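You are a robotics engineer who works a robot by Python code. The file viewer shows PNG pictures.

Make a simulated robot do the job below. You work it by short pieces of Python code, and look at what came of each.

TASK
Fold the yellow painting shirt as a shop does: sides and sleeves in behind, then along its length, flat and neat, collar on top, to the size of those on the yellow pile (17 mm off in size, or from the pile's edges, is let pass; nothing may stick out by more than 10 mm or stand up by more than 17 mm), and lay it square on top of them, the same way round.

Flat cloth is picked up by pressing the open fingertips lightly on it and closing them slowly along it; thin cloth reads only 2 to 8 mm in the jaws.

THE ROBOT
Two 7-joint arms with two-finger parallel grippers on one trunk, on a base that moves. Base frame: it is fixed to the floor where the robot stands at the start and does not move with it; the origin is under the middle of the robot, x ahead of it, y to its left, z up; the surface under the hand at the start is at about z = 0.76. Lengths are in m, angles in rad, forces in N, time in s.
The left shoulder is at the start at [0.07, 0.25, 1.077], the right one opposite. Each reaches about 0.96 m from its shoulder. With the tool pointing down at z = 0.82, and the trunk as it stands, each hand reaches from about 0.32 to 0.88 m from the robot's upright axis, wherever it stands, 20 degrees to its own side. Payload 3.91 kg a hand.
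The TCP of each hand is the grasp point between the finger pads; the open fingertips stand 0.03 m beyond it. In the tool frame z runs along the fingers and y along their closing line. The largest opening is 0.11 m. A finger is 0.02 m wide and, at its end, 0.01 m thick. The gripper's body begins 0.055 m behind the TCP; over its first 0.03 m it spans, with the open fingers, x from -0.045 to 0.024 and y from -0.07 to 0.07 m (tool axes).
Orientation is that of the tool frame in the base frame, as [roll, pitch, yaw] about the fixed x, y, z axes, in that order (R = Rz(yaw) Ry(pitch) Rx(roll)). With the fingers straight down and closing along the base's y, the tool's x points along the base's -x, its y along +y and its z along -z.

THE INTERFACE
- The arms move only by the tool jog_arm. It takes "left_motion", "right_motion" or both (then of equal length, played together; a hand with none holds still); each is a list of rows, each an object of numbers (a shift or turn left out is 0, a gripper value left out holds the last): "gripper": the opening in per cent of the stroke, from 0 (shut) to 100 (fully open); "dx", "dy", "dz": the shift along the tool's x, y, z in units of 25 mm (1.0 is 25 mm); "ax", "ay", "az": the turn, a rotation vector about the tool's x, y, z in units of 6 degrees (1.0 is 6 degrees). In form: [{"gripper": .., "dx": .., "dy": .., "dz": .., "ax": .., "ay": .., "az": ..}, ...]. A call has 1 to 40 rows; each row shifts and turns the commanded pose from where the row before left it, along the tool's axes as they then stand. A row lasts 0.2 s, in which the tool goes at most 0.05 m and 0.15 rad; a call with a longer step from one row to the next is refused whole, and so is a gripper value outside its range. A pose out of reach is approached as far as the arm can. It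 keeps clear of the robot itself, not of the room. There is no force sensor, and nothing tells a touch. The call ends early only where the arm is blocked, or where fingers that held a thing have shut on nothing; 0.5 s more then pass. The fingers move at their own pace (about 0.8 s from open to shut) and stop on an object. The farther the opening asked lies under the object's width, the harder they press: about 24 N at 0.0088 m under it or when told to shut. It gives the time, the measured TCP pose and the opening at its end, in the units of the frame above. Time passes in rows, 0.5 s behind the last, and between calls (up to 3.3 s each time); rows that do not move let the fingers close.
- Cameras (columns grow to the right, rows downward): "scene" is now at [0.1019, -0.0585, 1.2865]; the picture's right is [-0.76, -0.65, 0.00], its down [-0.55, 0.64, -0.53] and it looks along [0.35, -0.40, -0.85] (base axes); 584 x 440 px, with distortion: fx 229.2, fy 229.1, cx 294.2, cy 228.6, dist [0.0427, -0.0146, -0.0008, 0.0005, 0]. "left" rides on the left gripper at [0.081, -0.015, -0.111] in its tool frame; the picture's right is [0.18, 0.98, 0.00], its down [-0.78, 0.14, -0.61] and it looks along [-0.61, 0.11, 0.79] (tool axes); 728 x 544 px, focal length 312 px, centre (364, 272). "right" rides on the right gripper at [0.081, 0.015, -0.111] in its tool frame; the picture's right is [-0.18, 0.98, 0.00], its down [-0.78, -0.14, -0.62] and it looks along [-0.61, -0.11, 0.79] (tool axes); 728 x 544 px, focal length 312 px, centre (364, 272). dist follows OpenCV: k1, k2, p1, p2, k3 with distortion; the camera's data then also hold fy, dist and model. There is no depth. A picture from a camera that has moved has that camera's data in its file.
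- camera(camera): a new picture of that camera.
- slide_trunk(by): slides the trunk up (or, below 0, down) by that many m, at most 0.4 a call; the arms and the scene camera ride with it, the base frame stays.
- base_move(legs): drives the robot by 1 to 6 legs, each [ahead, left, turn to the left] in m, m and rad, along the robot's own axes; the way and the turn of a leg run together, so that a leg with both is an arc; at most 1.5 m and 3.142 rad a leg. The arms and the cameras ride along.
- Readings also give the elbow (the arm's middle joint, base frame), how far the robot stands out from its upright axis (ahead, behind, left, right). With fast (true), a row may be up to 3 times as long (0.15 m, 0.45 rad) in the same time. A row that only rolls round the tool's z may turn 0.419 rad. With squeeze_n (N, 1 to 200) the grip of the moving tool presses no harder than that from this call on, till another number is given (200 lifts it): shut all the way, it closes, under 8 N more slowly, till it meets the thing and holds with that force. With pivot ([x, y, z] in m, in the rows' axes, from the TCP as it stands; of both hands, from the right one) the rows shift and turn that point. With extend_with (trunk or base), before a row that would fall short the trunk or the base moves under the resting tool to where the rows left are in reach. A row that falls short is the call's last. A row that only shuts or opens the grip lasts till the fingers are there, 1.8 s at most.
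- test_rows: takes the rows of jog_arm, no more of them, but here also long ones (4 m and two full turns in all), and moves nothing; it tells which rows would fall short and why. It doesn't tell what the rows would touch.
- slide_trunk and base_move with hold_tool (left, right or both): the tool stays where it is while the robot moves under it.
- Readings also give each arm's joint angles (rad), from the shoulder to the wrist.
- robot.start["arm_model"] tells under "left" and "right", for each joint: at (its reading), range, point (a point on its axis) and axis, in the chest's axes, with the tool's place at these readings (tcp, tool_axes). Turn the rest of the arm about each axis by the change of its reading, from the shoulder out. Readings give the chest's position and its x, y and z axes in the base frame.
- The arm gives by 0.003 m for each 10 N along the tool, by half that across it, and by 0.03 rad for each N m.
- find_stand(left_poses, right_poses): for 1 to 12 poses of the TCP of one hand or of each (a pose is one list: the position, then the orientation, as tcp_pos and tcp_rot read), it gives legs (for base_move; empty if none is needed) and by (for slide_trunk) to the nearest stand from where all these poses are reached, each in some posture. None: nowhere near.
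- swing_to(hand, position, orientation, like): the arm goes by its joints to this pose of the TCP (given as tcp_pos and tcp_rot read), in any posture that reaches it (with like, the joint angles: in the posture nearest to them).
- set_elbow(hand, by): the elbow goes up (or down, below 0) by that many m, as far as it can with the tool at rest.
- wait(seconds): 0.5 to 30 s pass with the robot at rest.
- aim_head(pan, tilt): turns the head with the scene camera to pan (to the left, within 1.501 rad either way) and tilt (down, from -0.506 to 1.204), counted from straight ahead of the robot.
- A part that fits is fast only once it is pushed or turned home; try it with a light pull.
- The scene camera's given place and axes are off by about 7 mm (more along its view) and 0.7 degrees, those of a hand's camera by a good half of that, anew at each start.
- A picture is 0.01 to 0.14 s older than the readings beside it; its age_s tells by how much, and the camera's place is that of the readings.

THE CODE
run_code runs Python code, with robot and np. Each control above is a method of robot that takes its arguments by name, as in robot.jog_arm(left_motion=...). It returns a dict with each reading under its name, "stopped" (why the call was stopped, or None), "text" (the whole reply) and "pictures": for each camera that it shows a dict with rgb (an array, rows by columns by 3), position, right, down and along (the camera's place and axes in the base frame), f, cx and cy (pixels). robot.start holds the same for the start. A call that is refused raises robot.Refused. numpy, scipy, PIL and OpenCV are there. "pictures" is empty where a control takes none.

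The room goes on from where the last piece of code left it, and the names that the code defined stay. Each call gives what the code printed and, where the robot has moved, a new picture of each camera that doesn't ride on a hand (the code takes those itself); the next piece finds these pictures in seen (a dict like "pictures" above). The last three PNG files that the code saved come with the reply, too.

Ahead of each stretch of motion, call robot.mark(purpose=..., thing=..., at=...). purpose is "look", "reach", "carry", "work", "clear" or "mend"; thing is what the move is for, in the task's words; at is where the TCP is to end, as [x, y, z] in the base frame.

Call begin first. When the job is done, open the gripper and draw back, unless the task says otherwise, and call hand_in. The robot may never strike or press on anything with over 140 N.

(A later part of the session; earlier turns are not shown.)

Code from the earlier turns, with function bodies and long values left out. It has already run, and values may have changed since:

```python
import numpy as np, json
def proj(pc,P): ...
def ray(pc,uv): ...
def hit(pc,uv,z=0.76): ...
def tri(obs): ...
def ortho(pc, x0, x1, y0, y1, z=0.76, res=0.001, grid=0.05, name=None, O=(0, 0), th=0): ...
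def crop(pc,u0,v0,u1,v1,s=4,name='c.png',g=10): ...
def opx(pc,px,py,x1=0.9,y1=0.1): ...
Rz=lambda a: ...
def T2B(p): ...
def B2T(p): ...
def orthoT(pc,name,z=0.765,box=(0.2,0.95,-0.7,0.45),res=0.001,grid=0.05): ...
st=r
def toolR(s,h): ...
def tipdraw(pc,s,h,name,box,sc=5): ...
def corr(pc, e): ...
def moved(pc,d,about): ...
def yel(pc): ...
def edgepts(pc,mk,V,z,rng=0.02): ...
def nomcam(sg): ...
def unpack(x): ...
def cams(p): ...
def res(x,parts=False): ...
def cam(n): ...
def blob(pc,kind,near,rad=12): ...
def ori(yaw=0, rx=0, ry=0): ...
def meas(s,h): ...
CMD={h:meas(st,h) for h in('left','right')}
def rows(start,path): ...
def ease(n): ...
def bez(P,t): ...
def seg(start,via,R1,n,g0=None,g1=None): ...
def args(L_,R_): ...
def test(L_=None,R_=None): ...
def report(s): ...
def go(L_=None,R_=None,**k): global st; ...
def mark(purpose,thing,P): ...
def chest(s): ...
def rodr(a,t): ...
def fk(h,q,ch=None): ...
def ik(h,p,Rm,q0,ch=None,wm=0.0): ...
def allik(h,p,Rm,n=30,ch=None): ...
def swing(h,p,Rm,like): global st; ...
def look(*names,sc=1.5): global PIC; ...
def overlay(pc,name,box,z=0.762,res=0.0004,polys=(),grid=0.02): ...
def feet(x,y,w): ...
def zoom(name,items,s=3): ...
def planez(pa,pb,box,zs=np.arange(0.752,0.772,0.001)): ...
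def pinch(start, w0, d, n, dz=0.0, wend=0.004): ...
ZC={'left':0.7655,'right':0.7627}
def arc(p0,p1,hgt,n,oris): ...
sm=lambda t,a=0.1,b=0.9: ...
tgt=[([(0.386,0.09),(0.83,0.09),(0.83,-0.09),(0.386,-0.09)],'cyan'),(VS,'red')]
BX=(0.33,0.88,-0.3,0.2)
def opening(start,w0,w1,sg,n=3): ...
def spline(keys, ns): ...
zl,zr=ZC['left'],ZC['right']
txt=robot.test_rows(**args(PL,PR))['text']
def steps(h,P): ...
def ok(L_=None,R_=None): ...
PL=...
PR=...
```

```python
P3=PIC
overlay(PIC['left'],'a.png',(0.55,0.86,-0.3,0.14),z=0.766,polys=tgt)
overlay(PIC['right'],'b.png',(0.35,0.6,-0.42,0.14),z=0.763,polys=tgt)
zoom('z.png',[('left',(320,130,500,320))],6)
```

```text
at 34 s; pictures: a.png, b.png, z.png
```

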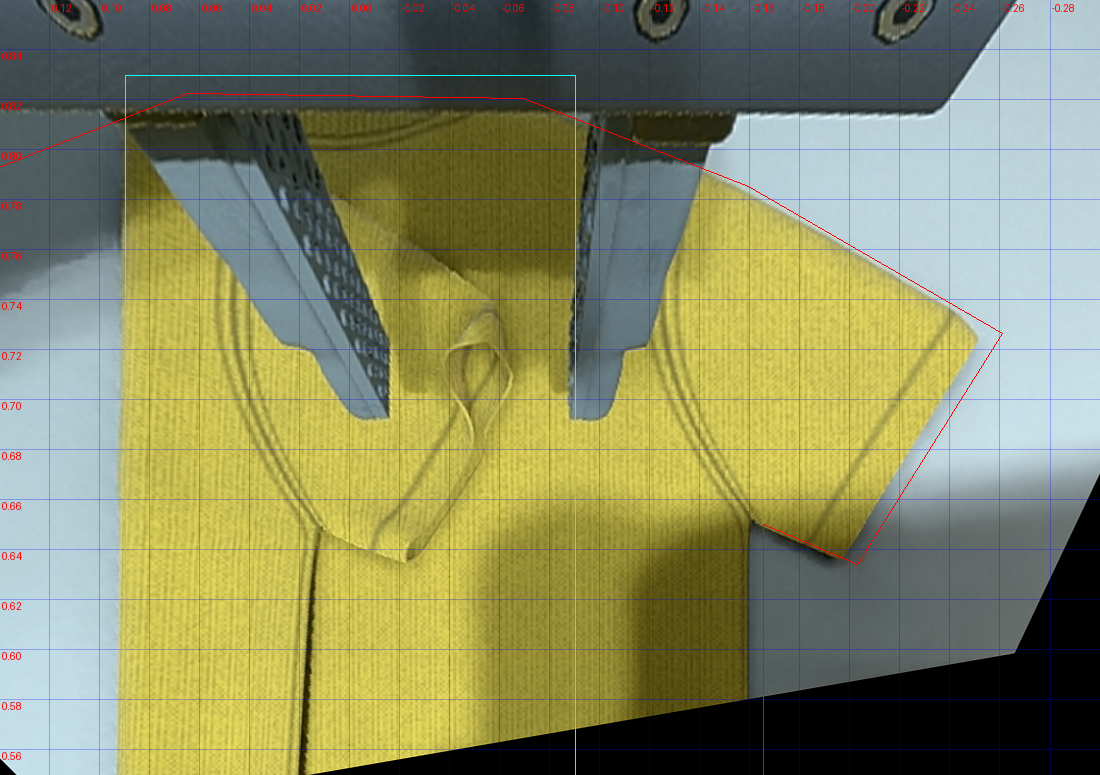

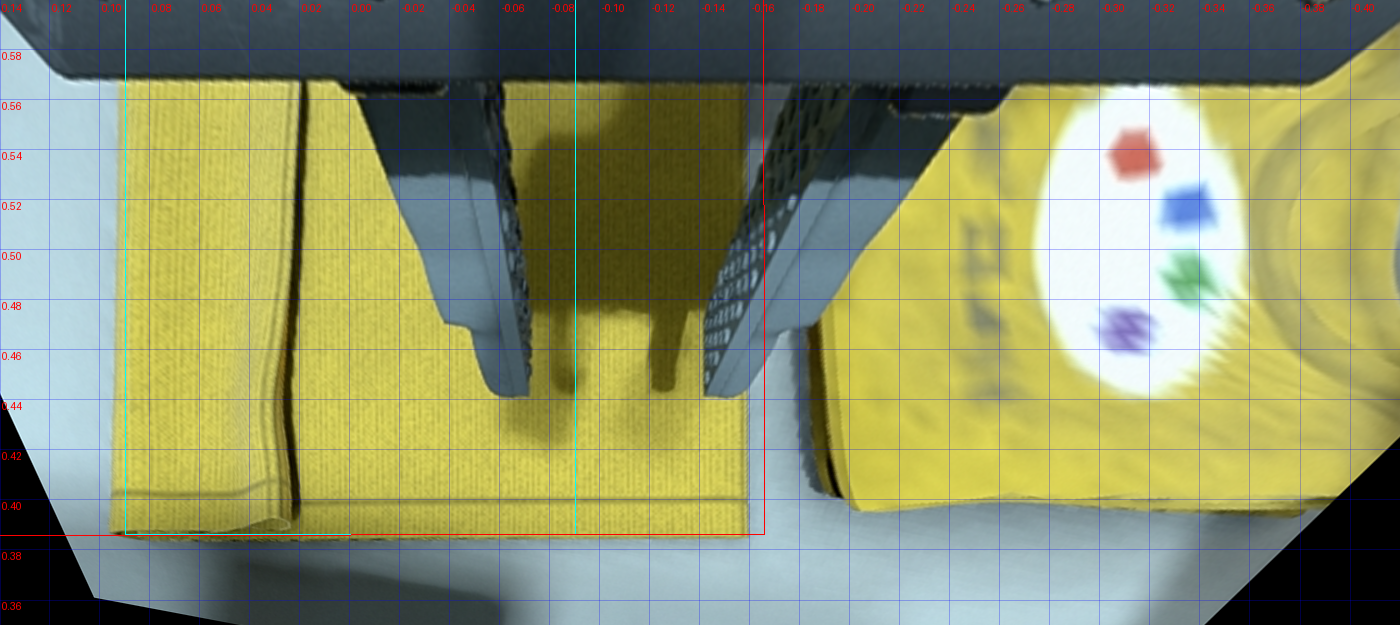

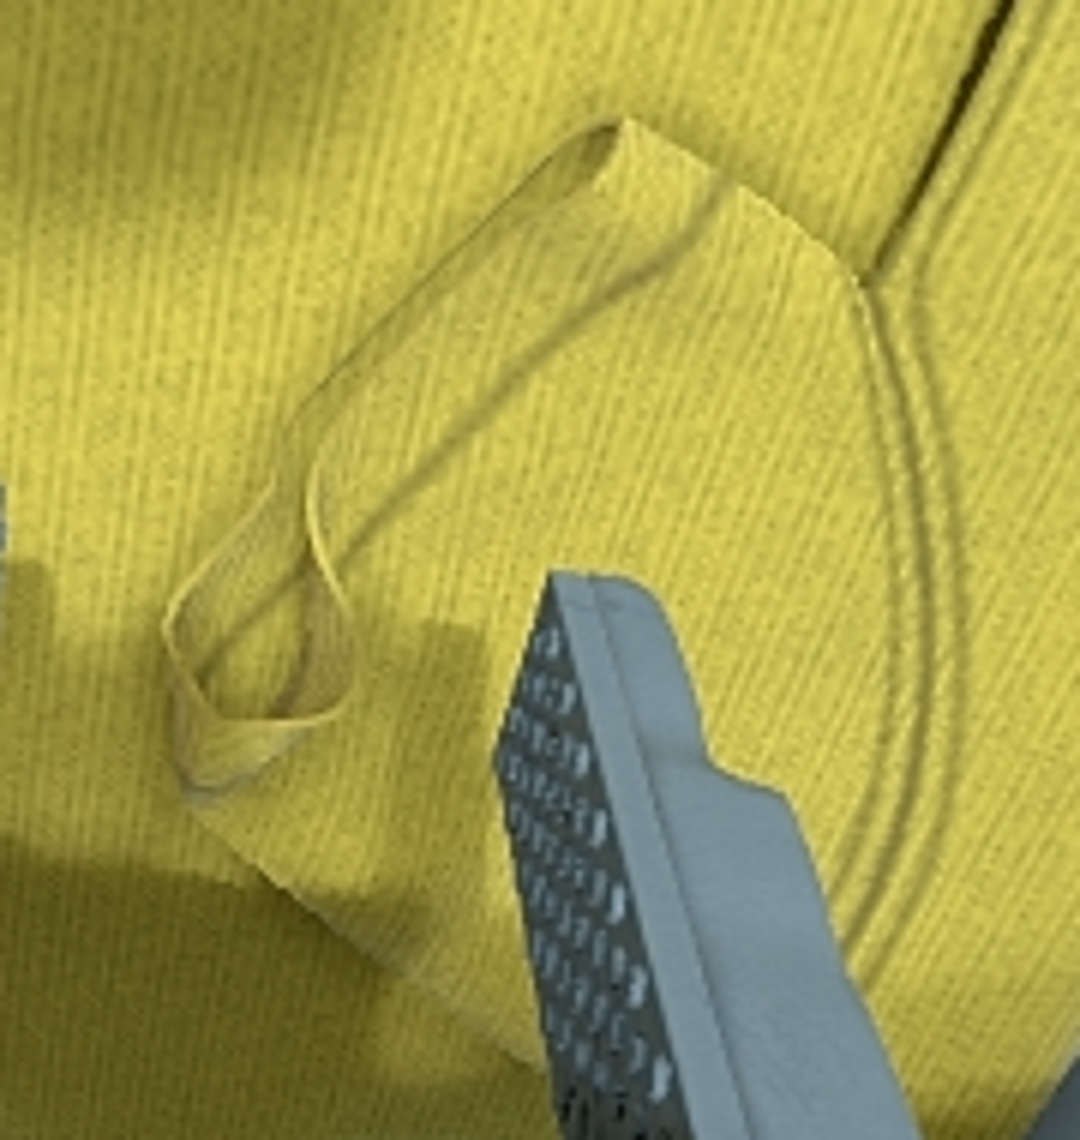

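```python
Z3=(0,0,0)
PL=spline([(CMD['left'][0],Z3,0.045),((0.70,0.002,zl+0.03),Z3,0.036),((0.711,0.003,zl+0.006),Z3,0.036),((0.718,-0.035,zl+0.0035),Z3,0.036),((0.727,-0.075,zl+0.004),Z3,0.036),((0.72,-0.08,zl+0.03),Z3,0.036),((0.66,-0.04,zl+0.08),Z3,0.036)],[4,3,4,4,2,3])
PR=seg(CMD['right'],[(0.43,-0.24,0.88),(0.55,-0.27,0.88)],ori(),20,g1=0.036)
if ok(PL,PR):
    mark('work','smooth the curled tip of the left sleeve',PL); go(PL,PR); look('left','right')
    zoom('z.png',[('left',(280,130,500,320))],5)
```

```text
[(np.float64(0.039), np.float64(0.0)), (np.float64(0.014), np.float64(0.0))] every row is in reach
left tip [ 0.6594 -0.0416  0.8478] err mm [-0.6 -1.6  2.3] rot err deg [-0.09 -0.17 -0.13] grip 0.0357 elbow [0.48 0.29 1.07] q [1.552, 0.14, -1.553, 1.26, -1.599, 1.573, -2.011]
right tip [ 0.5502 -0.2706  0.8798] err mm [ 0.2 -0.6 -0.2] rot err deg [0.32 0.   0.04] grip 0.0357 elbow [ 0.32 -0.56  1.12] q [1.777, 0.944, -1.761, 1.925, 1.676, -1.503, 0.951]
t 38.4 stopped None chest [-0.1165, -0.1711, 1.0758]
at 38 s; pictures: scene, left.png, right.png, z.png
```

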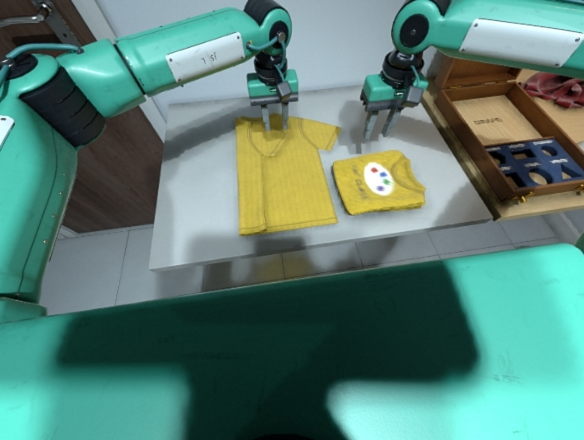

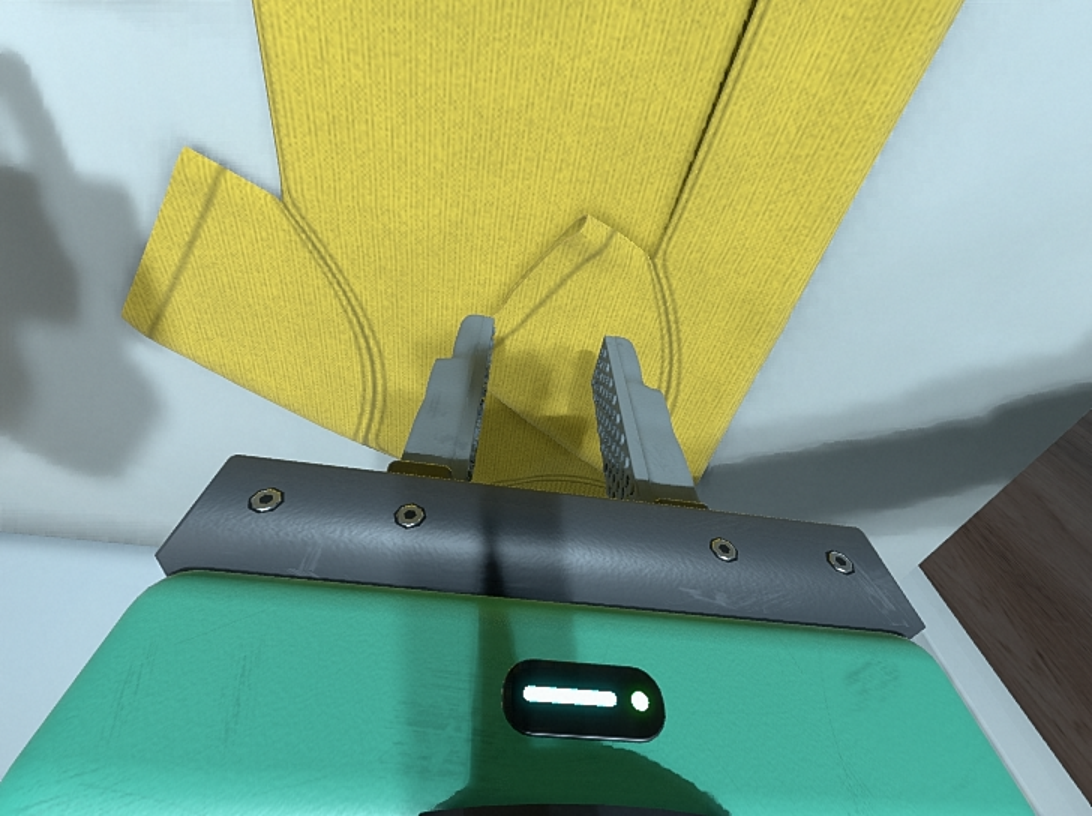

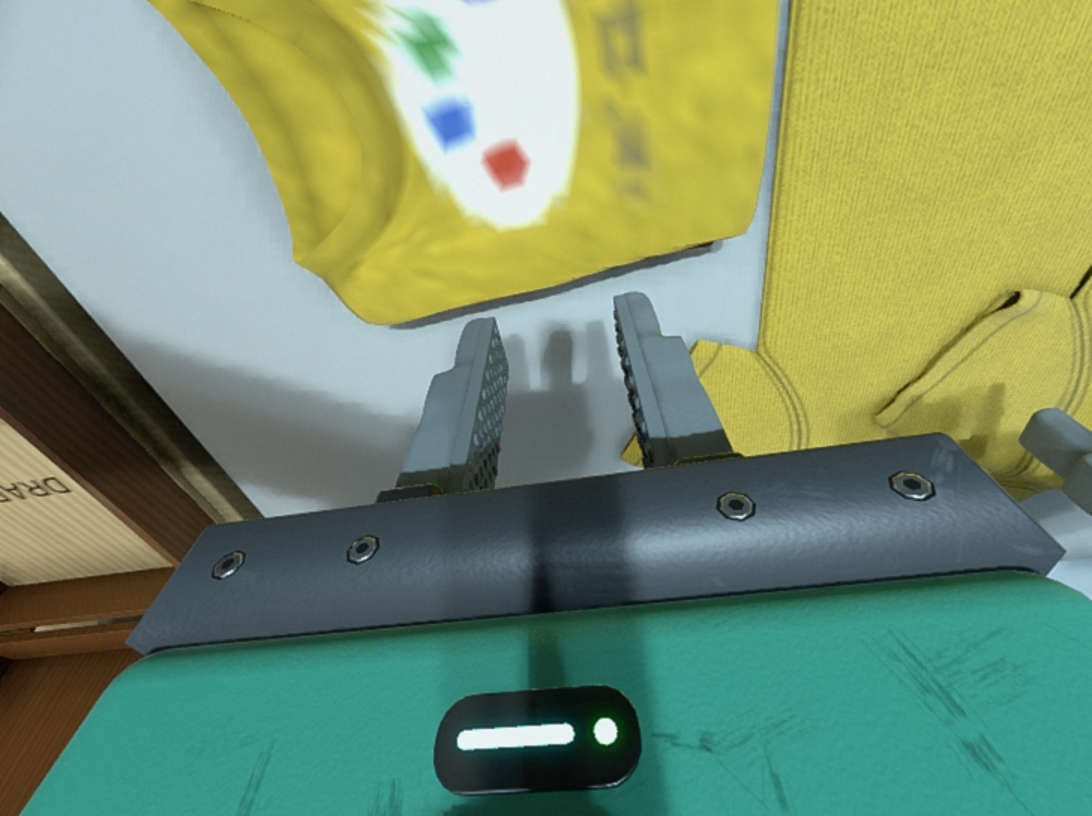

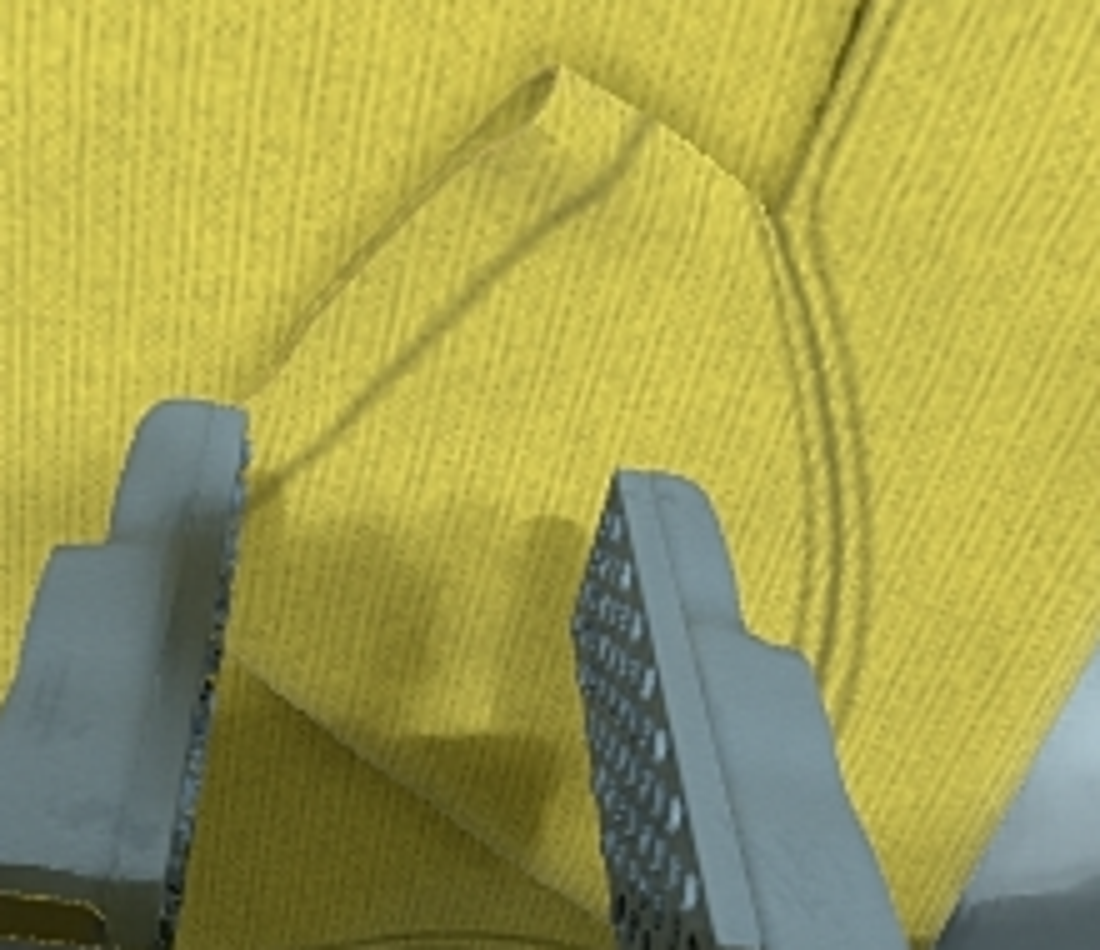

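```python
P4=PIC
CMD['left']=(CMD['left'][0]+[0,-0.0015,0.001],CMD['left'][1])
PL=seg(CMD['left'],[(0.50,-0.08,0.87),(0.402,-0.132,0.85),(0.402,-0.132,0.80)],ori(),12,g1=0.036)
PR=seg(CMD['right'],[(0.68,-0.22,0.87),(0.709,-0.212,0.84),(0.709,-0.212,0.80)],ori(),12,g1=0.036)
if ok(PL,PR):
    mark('reach','right side and sleeve of the yellow painting shirt',PR); go(PL,PR); look(); P5=PIC
    pl,pr=meas(st,'left')[0],meas(st,'right')[0]
    overlay(PIC['left'],'a.png',(0.33,0.5,-0.3,0.14),z=0.763,polys=tgt+feet(pl[0],pl[1],0.036))
    overlay(PIC['right'],'b.png',(0.58,0.86,-0.32,0.1),z=0.763,polys=tgt+feet(pr[0],pr[1],0.036))
```

```text
[(np.float64(0.038), np.float64(0.0)), (np.float64(0.026), np.float64(0.0))] every row is in reach
left tip [ 0.4013 -0.132   0.8006] err mm [-0.7 -0.   0.6] rot err deg [-0.02  0.   -0.13] grip 0.0357 elbow [0.48 0.23 1.04] q [1.478, 0.0, -1.632, 1.827, -1.681, 1.534, -1.299]
right tip [ 0.709  -0.212   0.7992] err mm [ 0.  -0.  -0.8] rot err deg [0.26 0.   0.15] grip 0.0357 elbow [ 0.42 -0.44  1.08] q [1.607, 0.555, -1.777, 1.316, 1.648, -1.393, 0.737]
t 41.4 stopped None chest [-0.1163, -0.1713, 1.0758]
at 41 s; pictures: scene, a.png, b.png
```

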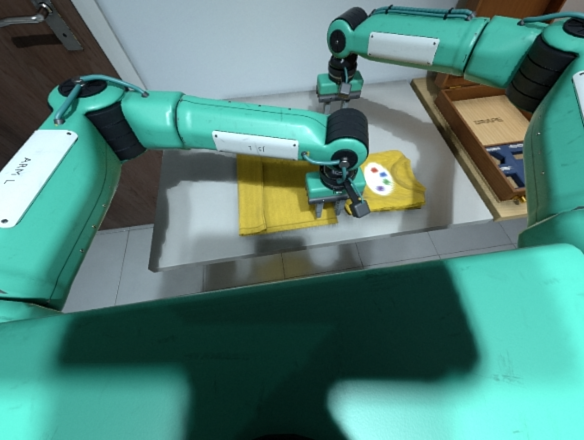

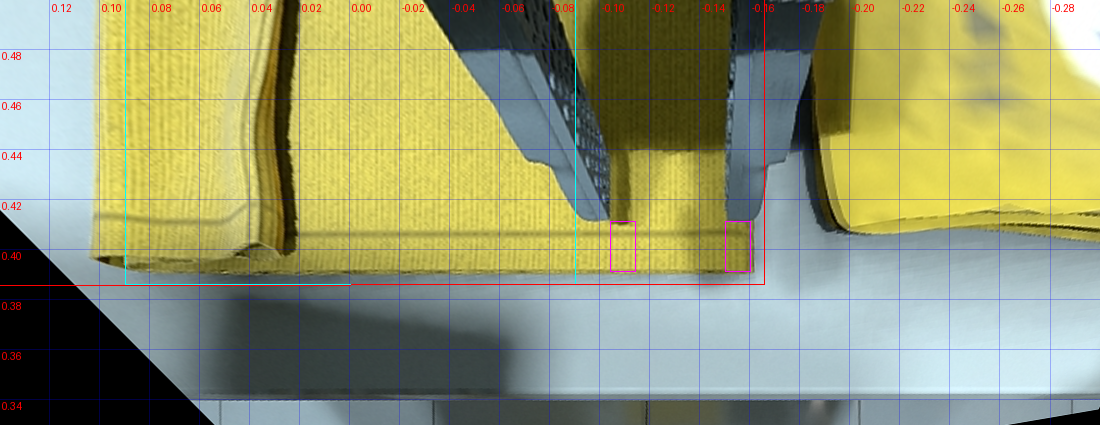

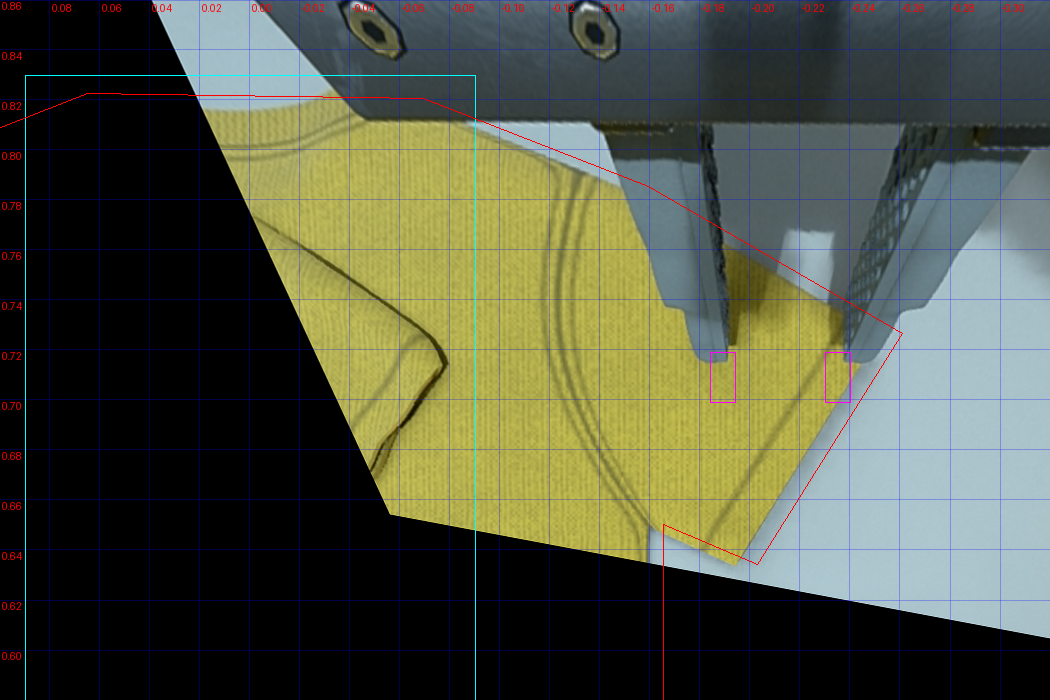

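```python
PL=seg(CMD['left'],[(0.408,-0.134,0.785),(0.408,-0.134,0.7615)],ori(),5)
PR=seg(CMD['right'],[(0.711,-0.214,0.785),(0.711,-0.214,0.7605)],ori(),5)
mark('reach','right side and sleeve of the yellow painting shirt',PR); go(PL,PR)
look(); zoom('z.png',[('left',(240,110,490,350)),('right',(240,110,490,350))])
```

```text
left tip [ 0.4073 -0.1333  0.7637] err mm [-0.7  0.7  2.2] rot err deg [-0.02 -0.11 -0.13] grip 0.0357 elbow [0.48 0.23 1.02] q [1.431, -0.003, -1.688, 1.789, -1.737, 1.491, -1.323]
right tip [ 0.711  -0.2135  0.7628] err mm [0.  0.5 2.3] rot err deg [ 0.26 -0.11  0.16] grip 0.0357 elbow [ 0.42 -0.44  1.06] q [1.548, 0.545, -1.78, 1.286, 1.614, -1.347, 0.724]
t 42.8 stopped None chest [-0.1169, -0.1706, 1.0761]
at 43 s; pictures: scene, z.png
```

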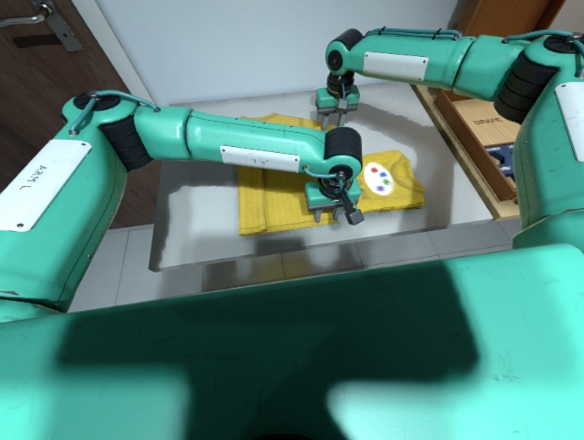

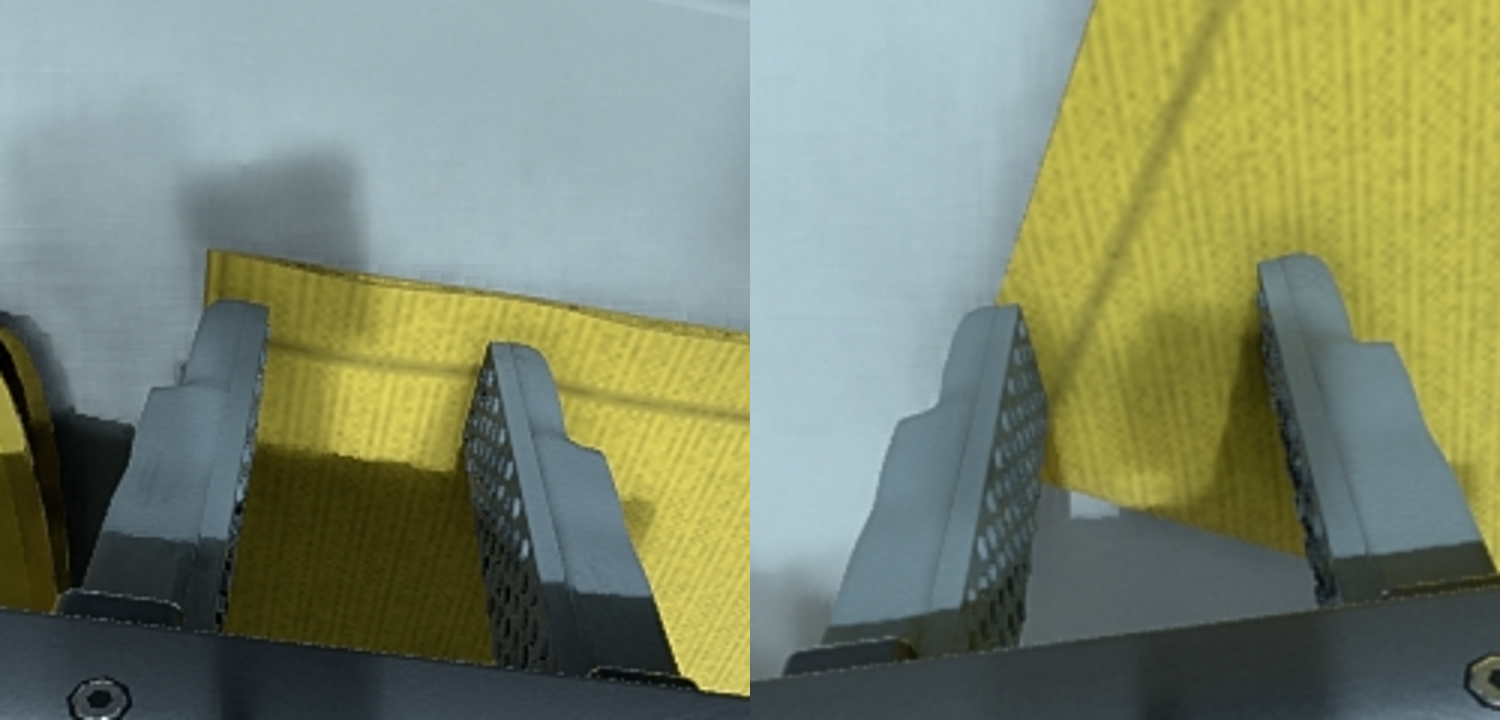

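```python
PL=pinch(CMD['left'],0.036,(0,1,0),7,-0.001); PR=pinch(CMD['right'],0.036,(0,1,0),7,-0.0005)
PL=PL[1:-1];PR=PR[1:-1]
mark('work','pinch the right side of the yellow painting shirt',PR); go(PL,PR)
look(); zoom('z.png',[('left',(240,80,490,320)),('right',(240,80,490,320))])
overlay(PIC['left'],'a.png',(0.33,0.5,-0.3,0.14),z=0.763,polys=tgt)
overlay(PIC['right'],'b.png',(0.58,0.86,-0.32,0.1),z=0.763,polys=tgt)
```

```text
left tip [ 0.4076 -0.1183  0.7637] err mm [-0.4 -0.3  3.2] rot err deg [-0.09  0.   -0.02] grip 0.0059 elbow [0.48 0.25 1.02] q [1.436, 0.037, -1.686, 1.831, -1.737, 1.489, -1.319]
right tip [ 0.7111 -0.1982  0.7626] err mm [ 0.1 -0.2  2.6] rot err deg [-0.26 -0.11  0.15] grip 0.0049 elbow [ 0.43 -0.43  1.07] q [1.564, 0.51, -1.801, 1.279, 1.627, -1.346, 0.749]
t 49.6 stopped None chest [-0.1174, -0.1707, 1.0738]
at 50 s; pictures: scene, z.png, a.png, b.png
```

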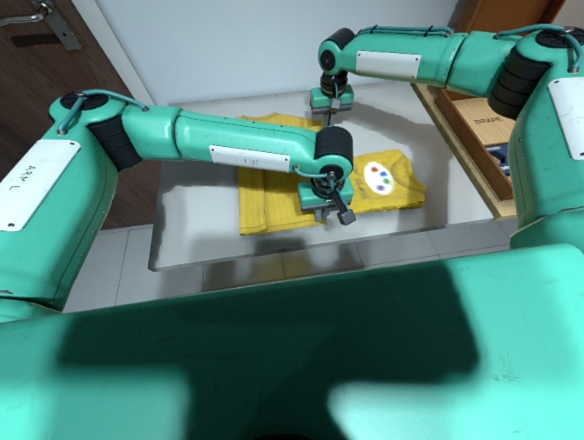

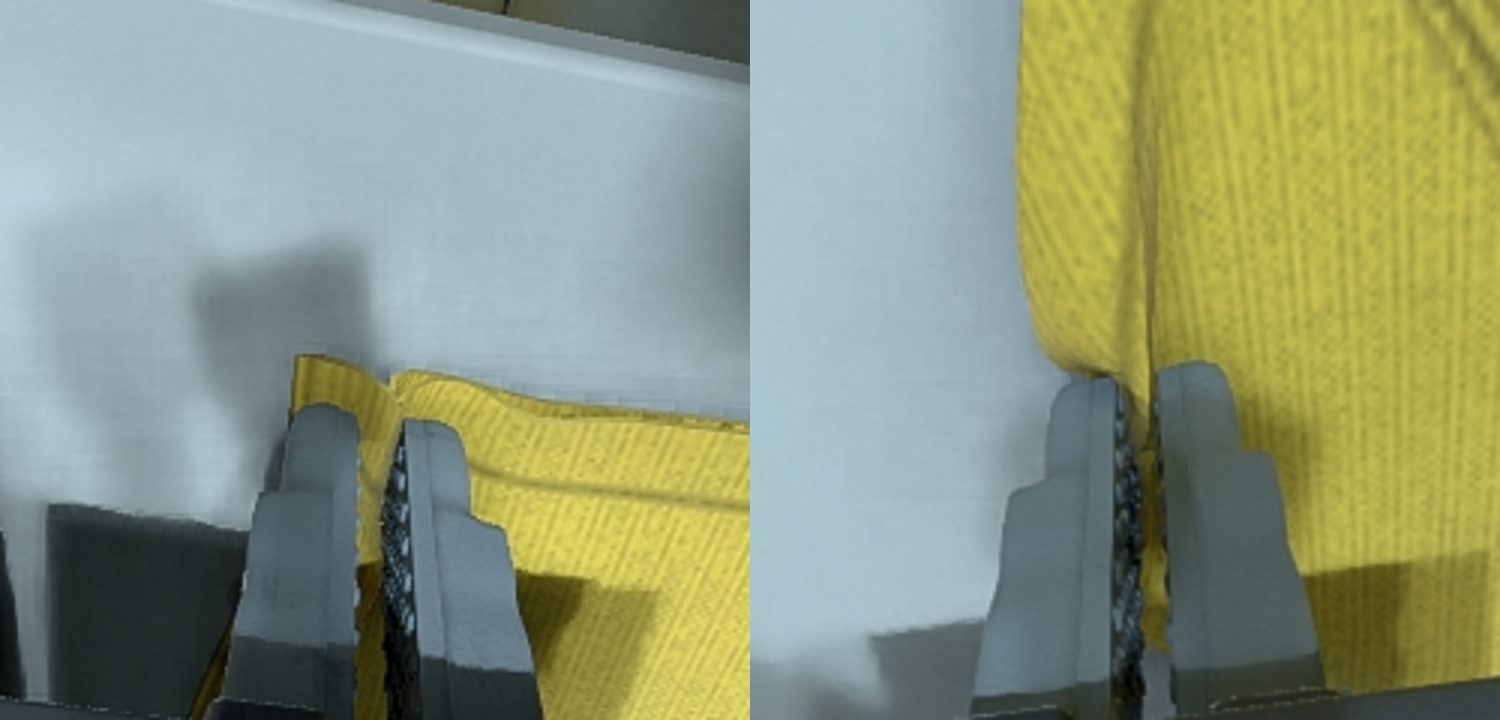

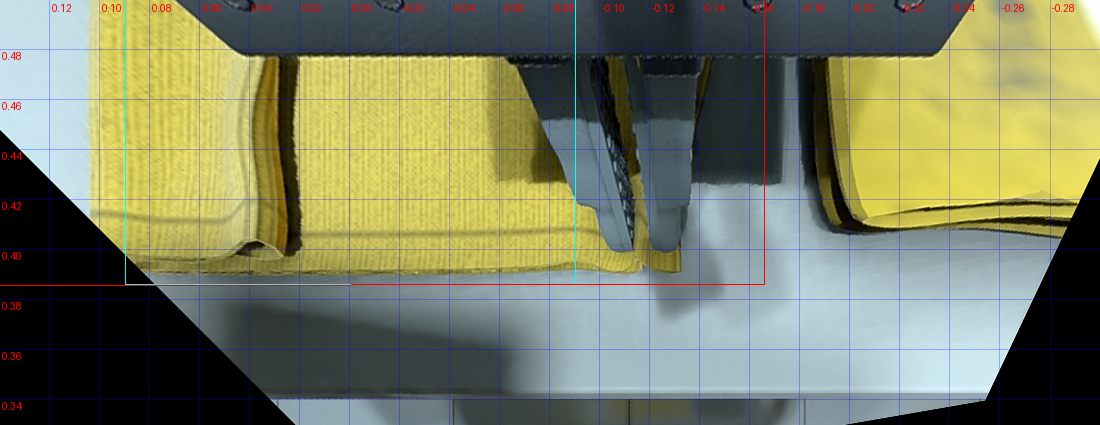

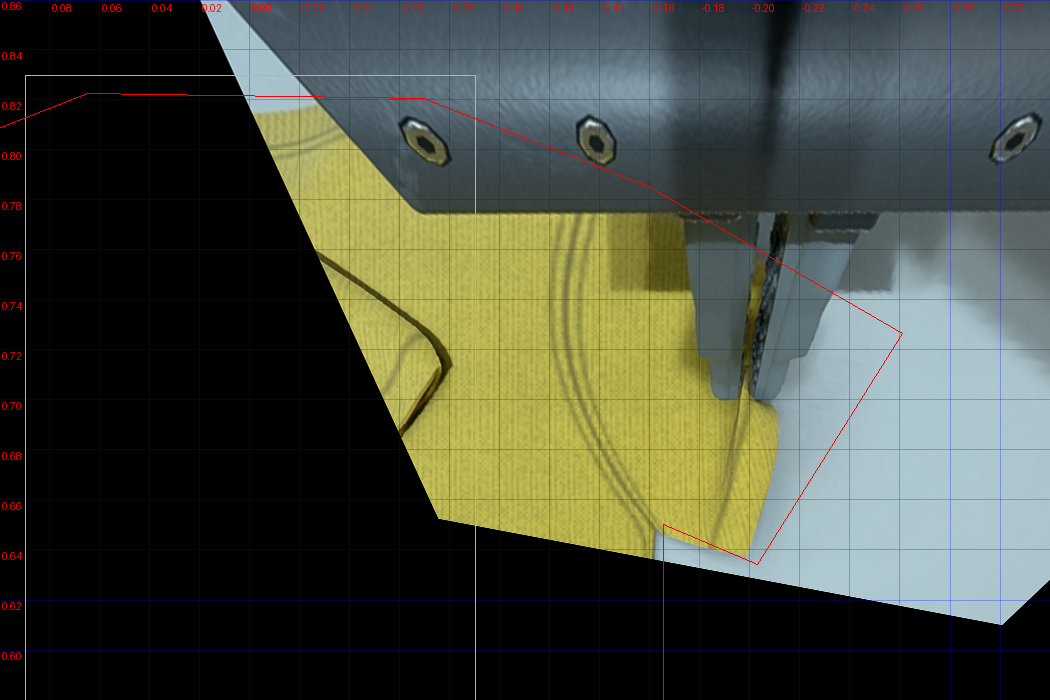

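```python
def arc(p0,p1,hgt,n,oris,lin=0.35):
    p0=np.array(p0,float);p1=np.array(p1,float); P=[]
    for t in ease(n):
        f=np.pi*t; s=(1-lin)*(1-np.cos(f))/2+lin*t
        p=p0+(p1-p0)*s; p[2]+=hgt*np.sin(f); P.append((p,oris(t),None))
    return P
ZC={'left':0.7637,'right':0.7627}; zl,zr=ZC['left'],ZC['right']
n=18
a0=CMD['left'][0].copy(); a0[2]=zl; b0=CMD['right'][0].copy(); b0[2]=zr
PL=[(a0,ori(),None)]+arc(a0,(0.408,-0.060,zl+0.014),0.019,n,lambda t:ori(rx=-45*sm(t)))
PR=[(b0,ori(),None)]+arc(b0,(0.711,0.004,zr+0.016),0.072,n,lambda t:ori(rx=-25*sm(t)))
if ok(PL,PR):
    mark('work','fold the right side and sleeve in',PR); go(PL,PR); look('left','right')
    overlay(PIC['scene'],'a.png',BX,z=0.766,res=0.0006,polys=tgt)
```

```text
[(np.float64(0.009), np.float64(0.104)), (np.float64(0.022), np.float64(0.058))] every row is in reach
left tip [ 0.4071 -0.0596  0.7787] err mm [-0.9  0.4  1. ] rot err deg [-0.13 -0.06  0.15] grip 0.0053 elbow [0.39 0.47 0.93] q [1.133, 0.614, -1.539, 2.199, -2.014, 0.812, -1.548]
right tip [0.7107 0.0032 0.7786] err mm [-0.3 -0.8 -0.1] rot err deg [ 0.1  -0.11 -0.19] grip 0.0046 elbow [ 0.47 -0.17  1.07] q [1.569, -0.14, -1.92, 0.806, 1.548, -1.662, 0.927]
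t 54.5 stopped None chest [-0.1156, -0.1691, 1.0761]
at 55 s; pictures: scene, left.png, right.png, a.png
```

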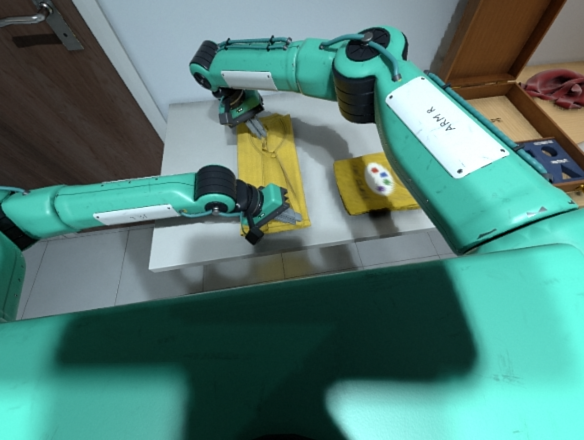

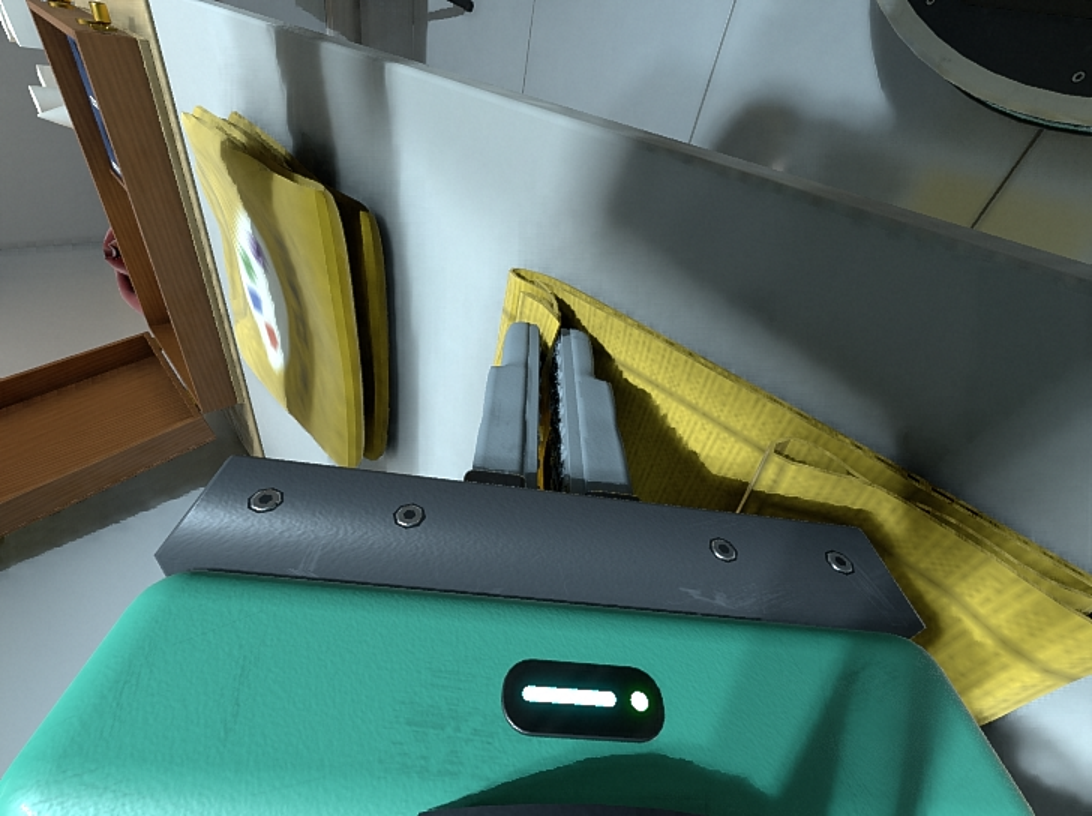

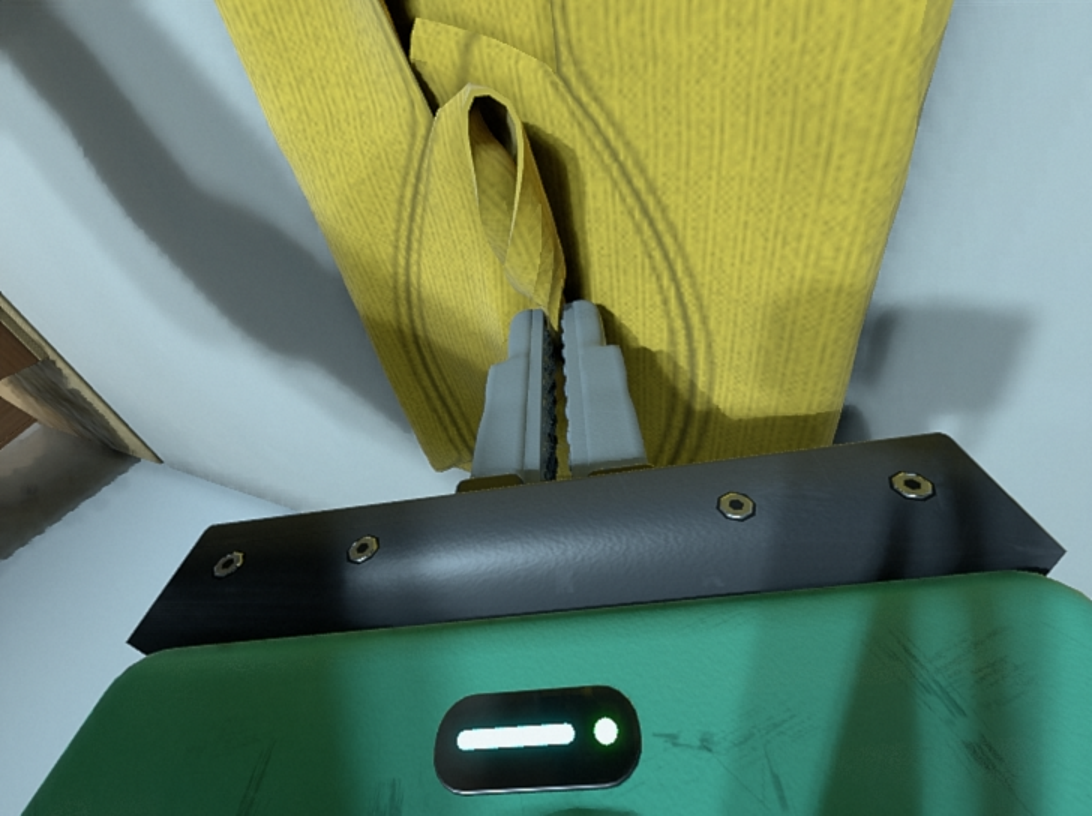

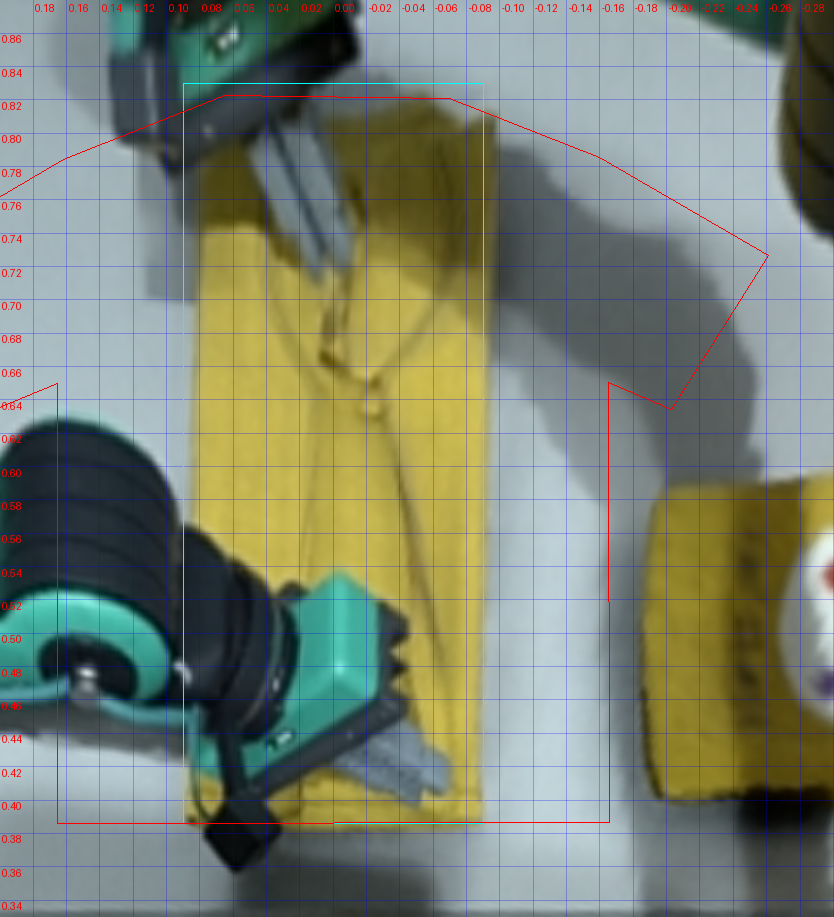

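```python
OL=opening(CMD['left'],0.005,0.024,-1); OR=opening(CMD['right'],0.005,0.026,-1)
PR=OR+spline([(OR[-1][0],(0,-25,0),0.026),((0.711,-0.004,zr+0.012),(0,-3,0),0.046),((0.713,0.03,zr+0.008),Z3,0.042),((0.724,0.095,zr+0.008),Z3,0.04),((0.715,0.10,zr+0.035),Z3,0.04),((0.66,0.02,zr+0.09),Z3,0.04)],[4,4,6,2,4])
PL=OL+spline([(OL[-1][0],(0,-45,0),0.024),((0.408,-0.052,zl+0.016),(0,-25,0),0.034),((0.408,-0.025,zl+0.010),(0,-5,0),0.036),((0.408,0.02,zl+0.011),Z3,0.036),((0.408,0.04,zl+0.035),Z3,0.036),((0.41,0.09,zl+0.09),Z3,0.036)],[4,4,6,2,4])
if ok(PL,PR):
    mark('clear','let go, brush the folded right side flat and draw back',PR); go(PL,PR); look('left','right')
    overlay(PIC['scene'],'a.png',BX,z=0.766,res=0.0006,polys=tgt)
```

```text
[(np.float64(0.02), np.float64(0.106)), (np.float64(0.04), np.float64(0.133))] every row is in reach
left tip [0.4098 0.0906 0.8535] err mm [-0.2  0.6 -0.2] rot err deg [ 0.03 -0.11 -0.07] grip 0.0343 elbow [0.43 0.46 1.08] q [1.574, 0.597, -1.578, 2.265, -1.578, 1.567, -1.461]
right tip [0.66   0.02   0.8527] err mm [0. 0. 0.] rot err deg [-0.21  0.11  0.04] grip 0.0406 elbow [ 0.47 -0.3   1.11] q [1.656, 0.175, -1.705, 1.293, 1.681, -1.48, 1.094]
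t 59.7 stopped None chest [-0.1152, -0.1691, 1.0763]
at 60 s; pictures: scene, left.png, right.png, a.png
```

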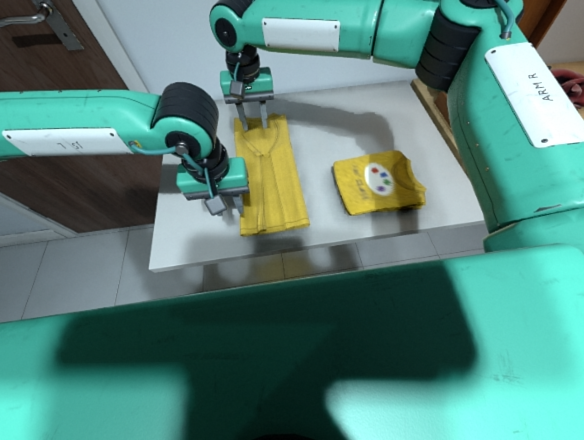

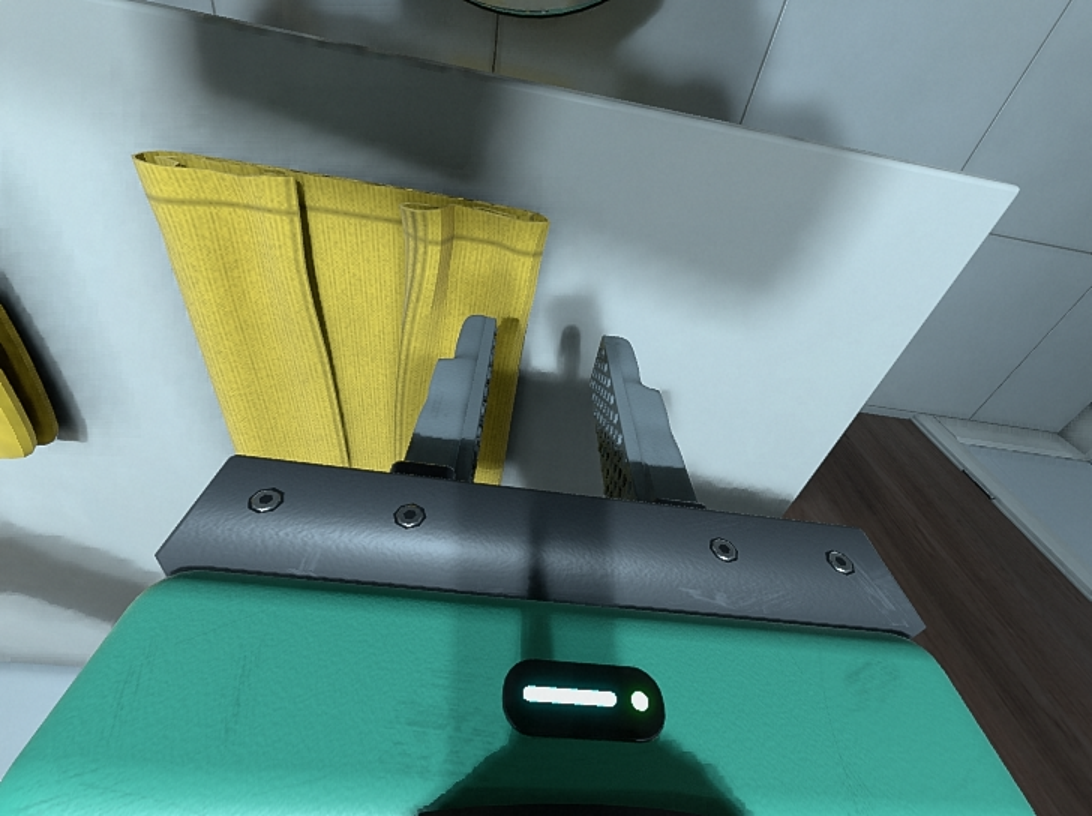

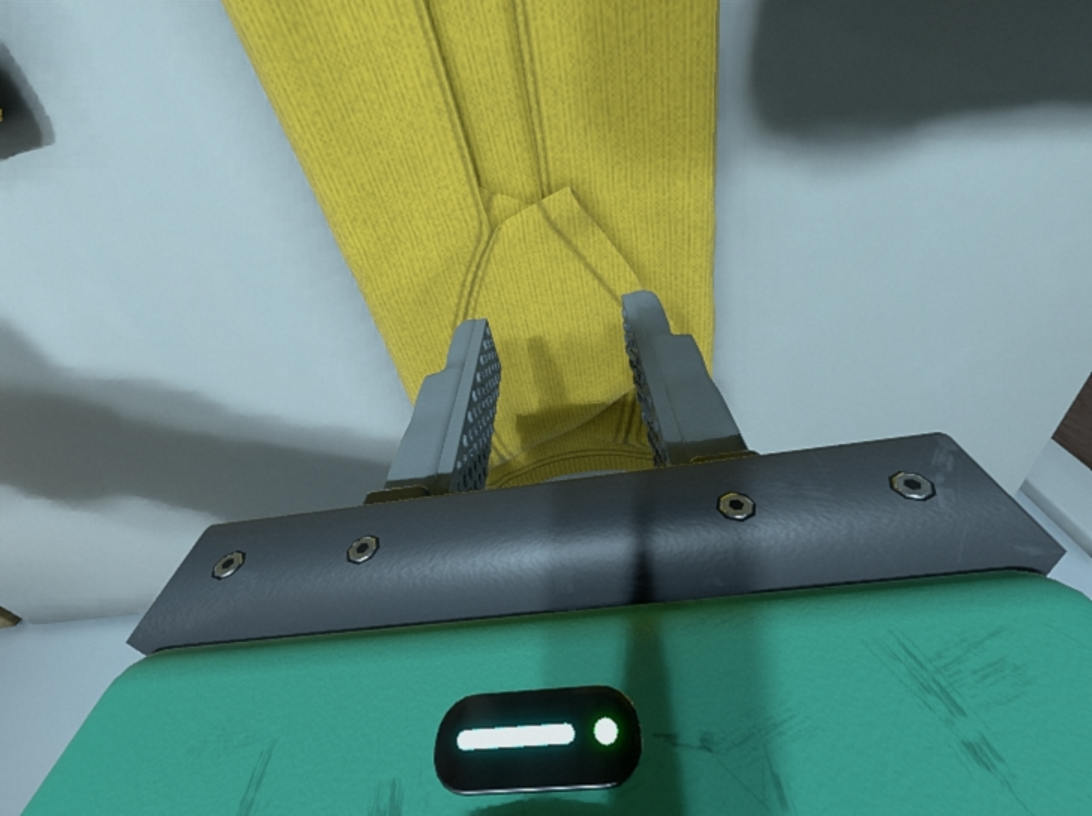

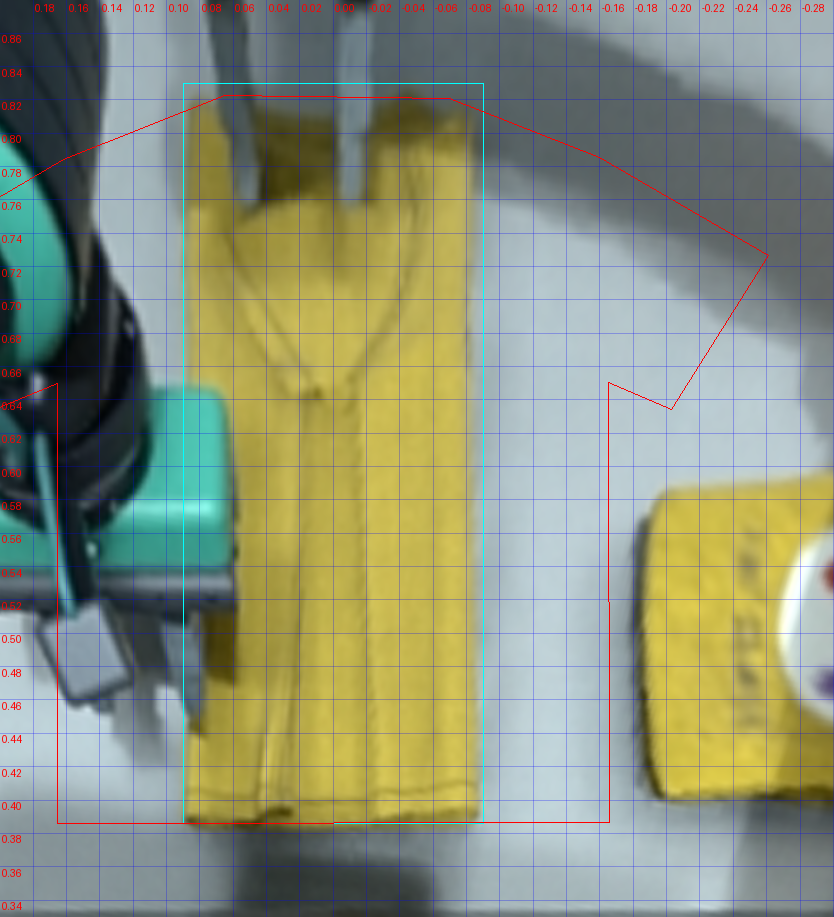

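```python
P6=PIC
zoom('z.png',[('left',(70,80,390,320))],4)
overlay(PIC['left'],'a.png',(0.35,0.56,-0.13,0.13),z=0.766,res=0.0003,polys=tgt)
overlay(PIC['right'],'b.png',(0.55,0.86,-0.13,0.13),z=0.766,res=0.0003,polys=tgt)
```

```text
at 60 s; pictures: z.png, a.png, b.png
```

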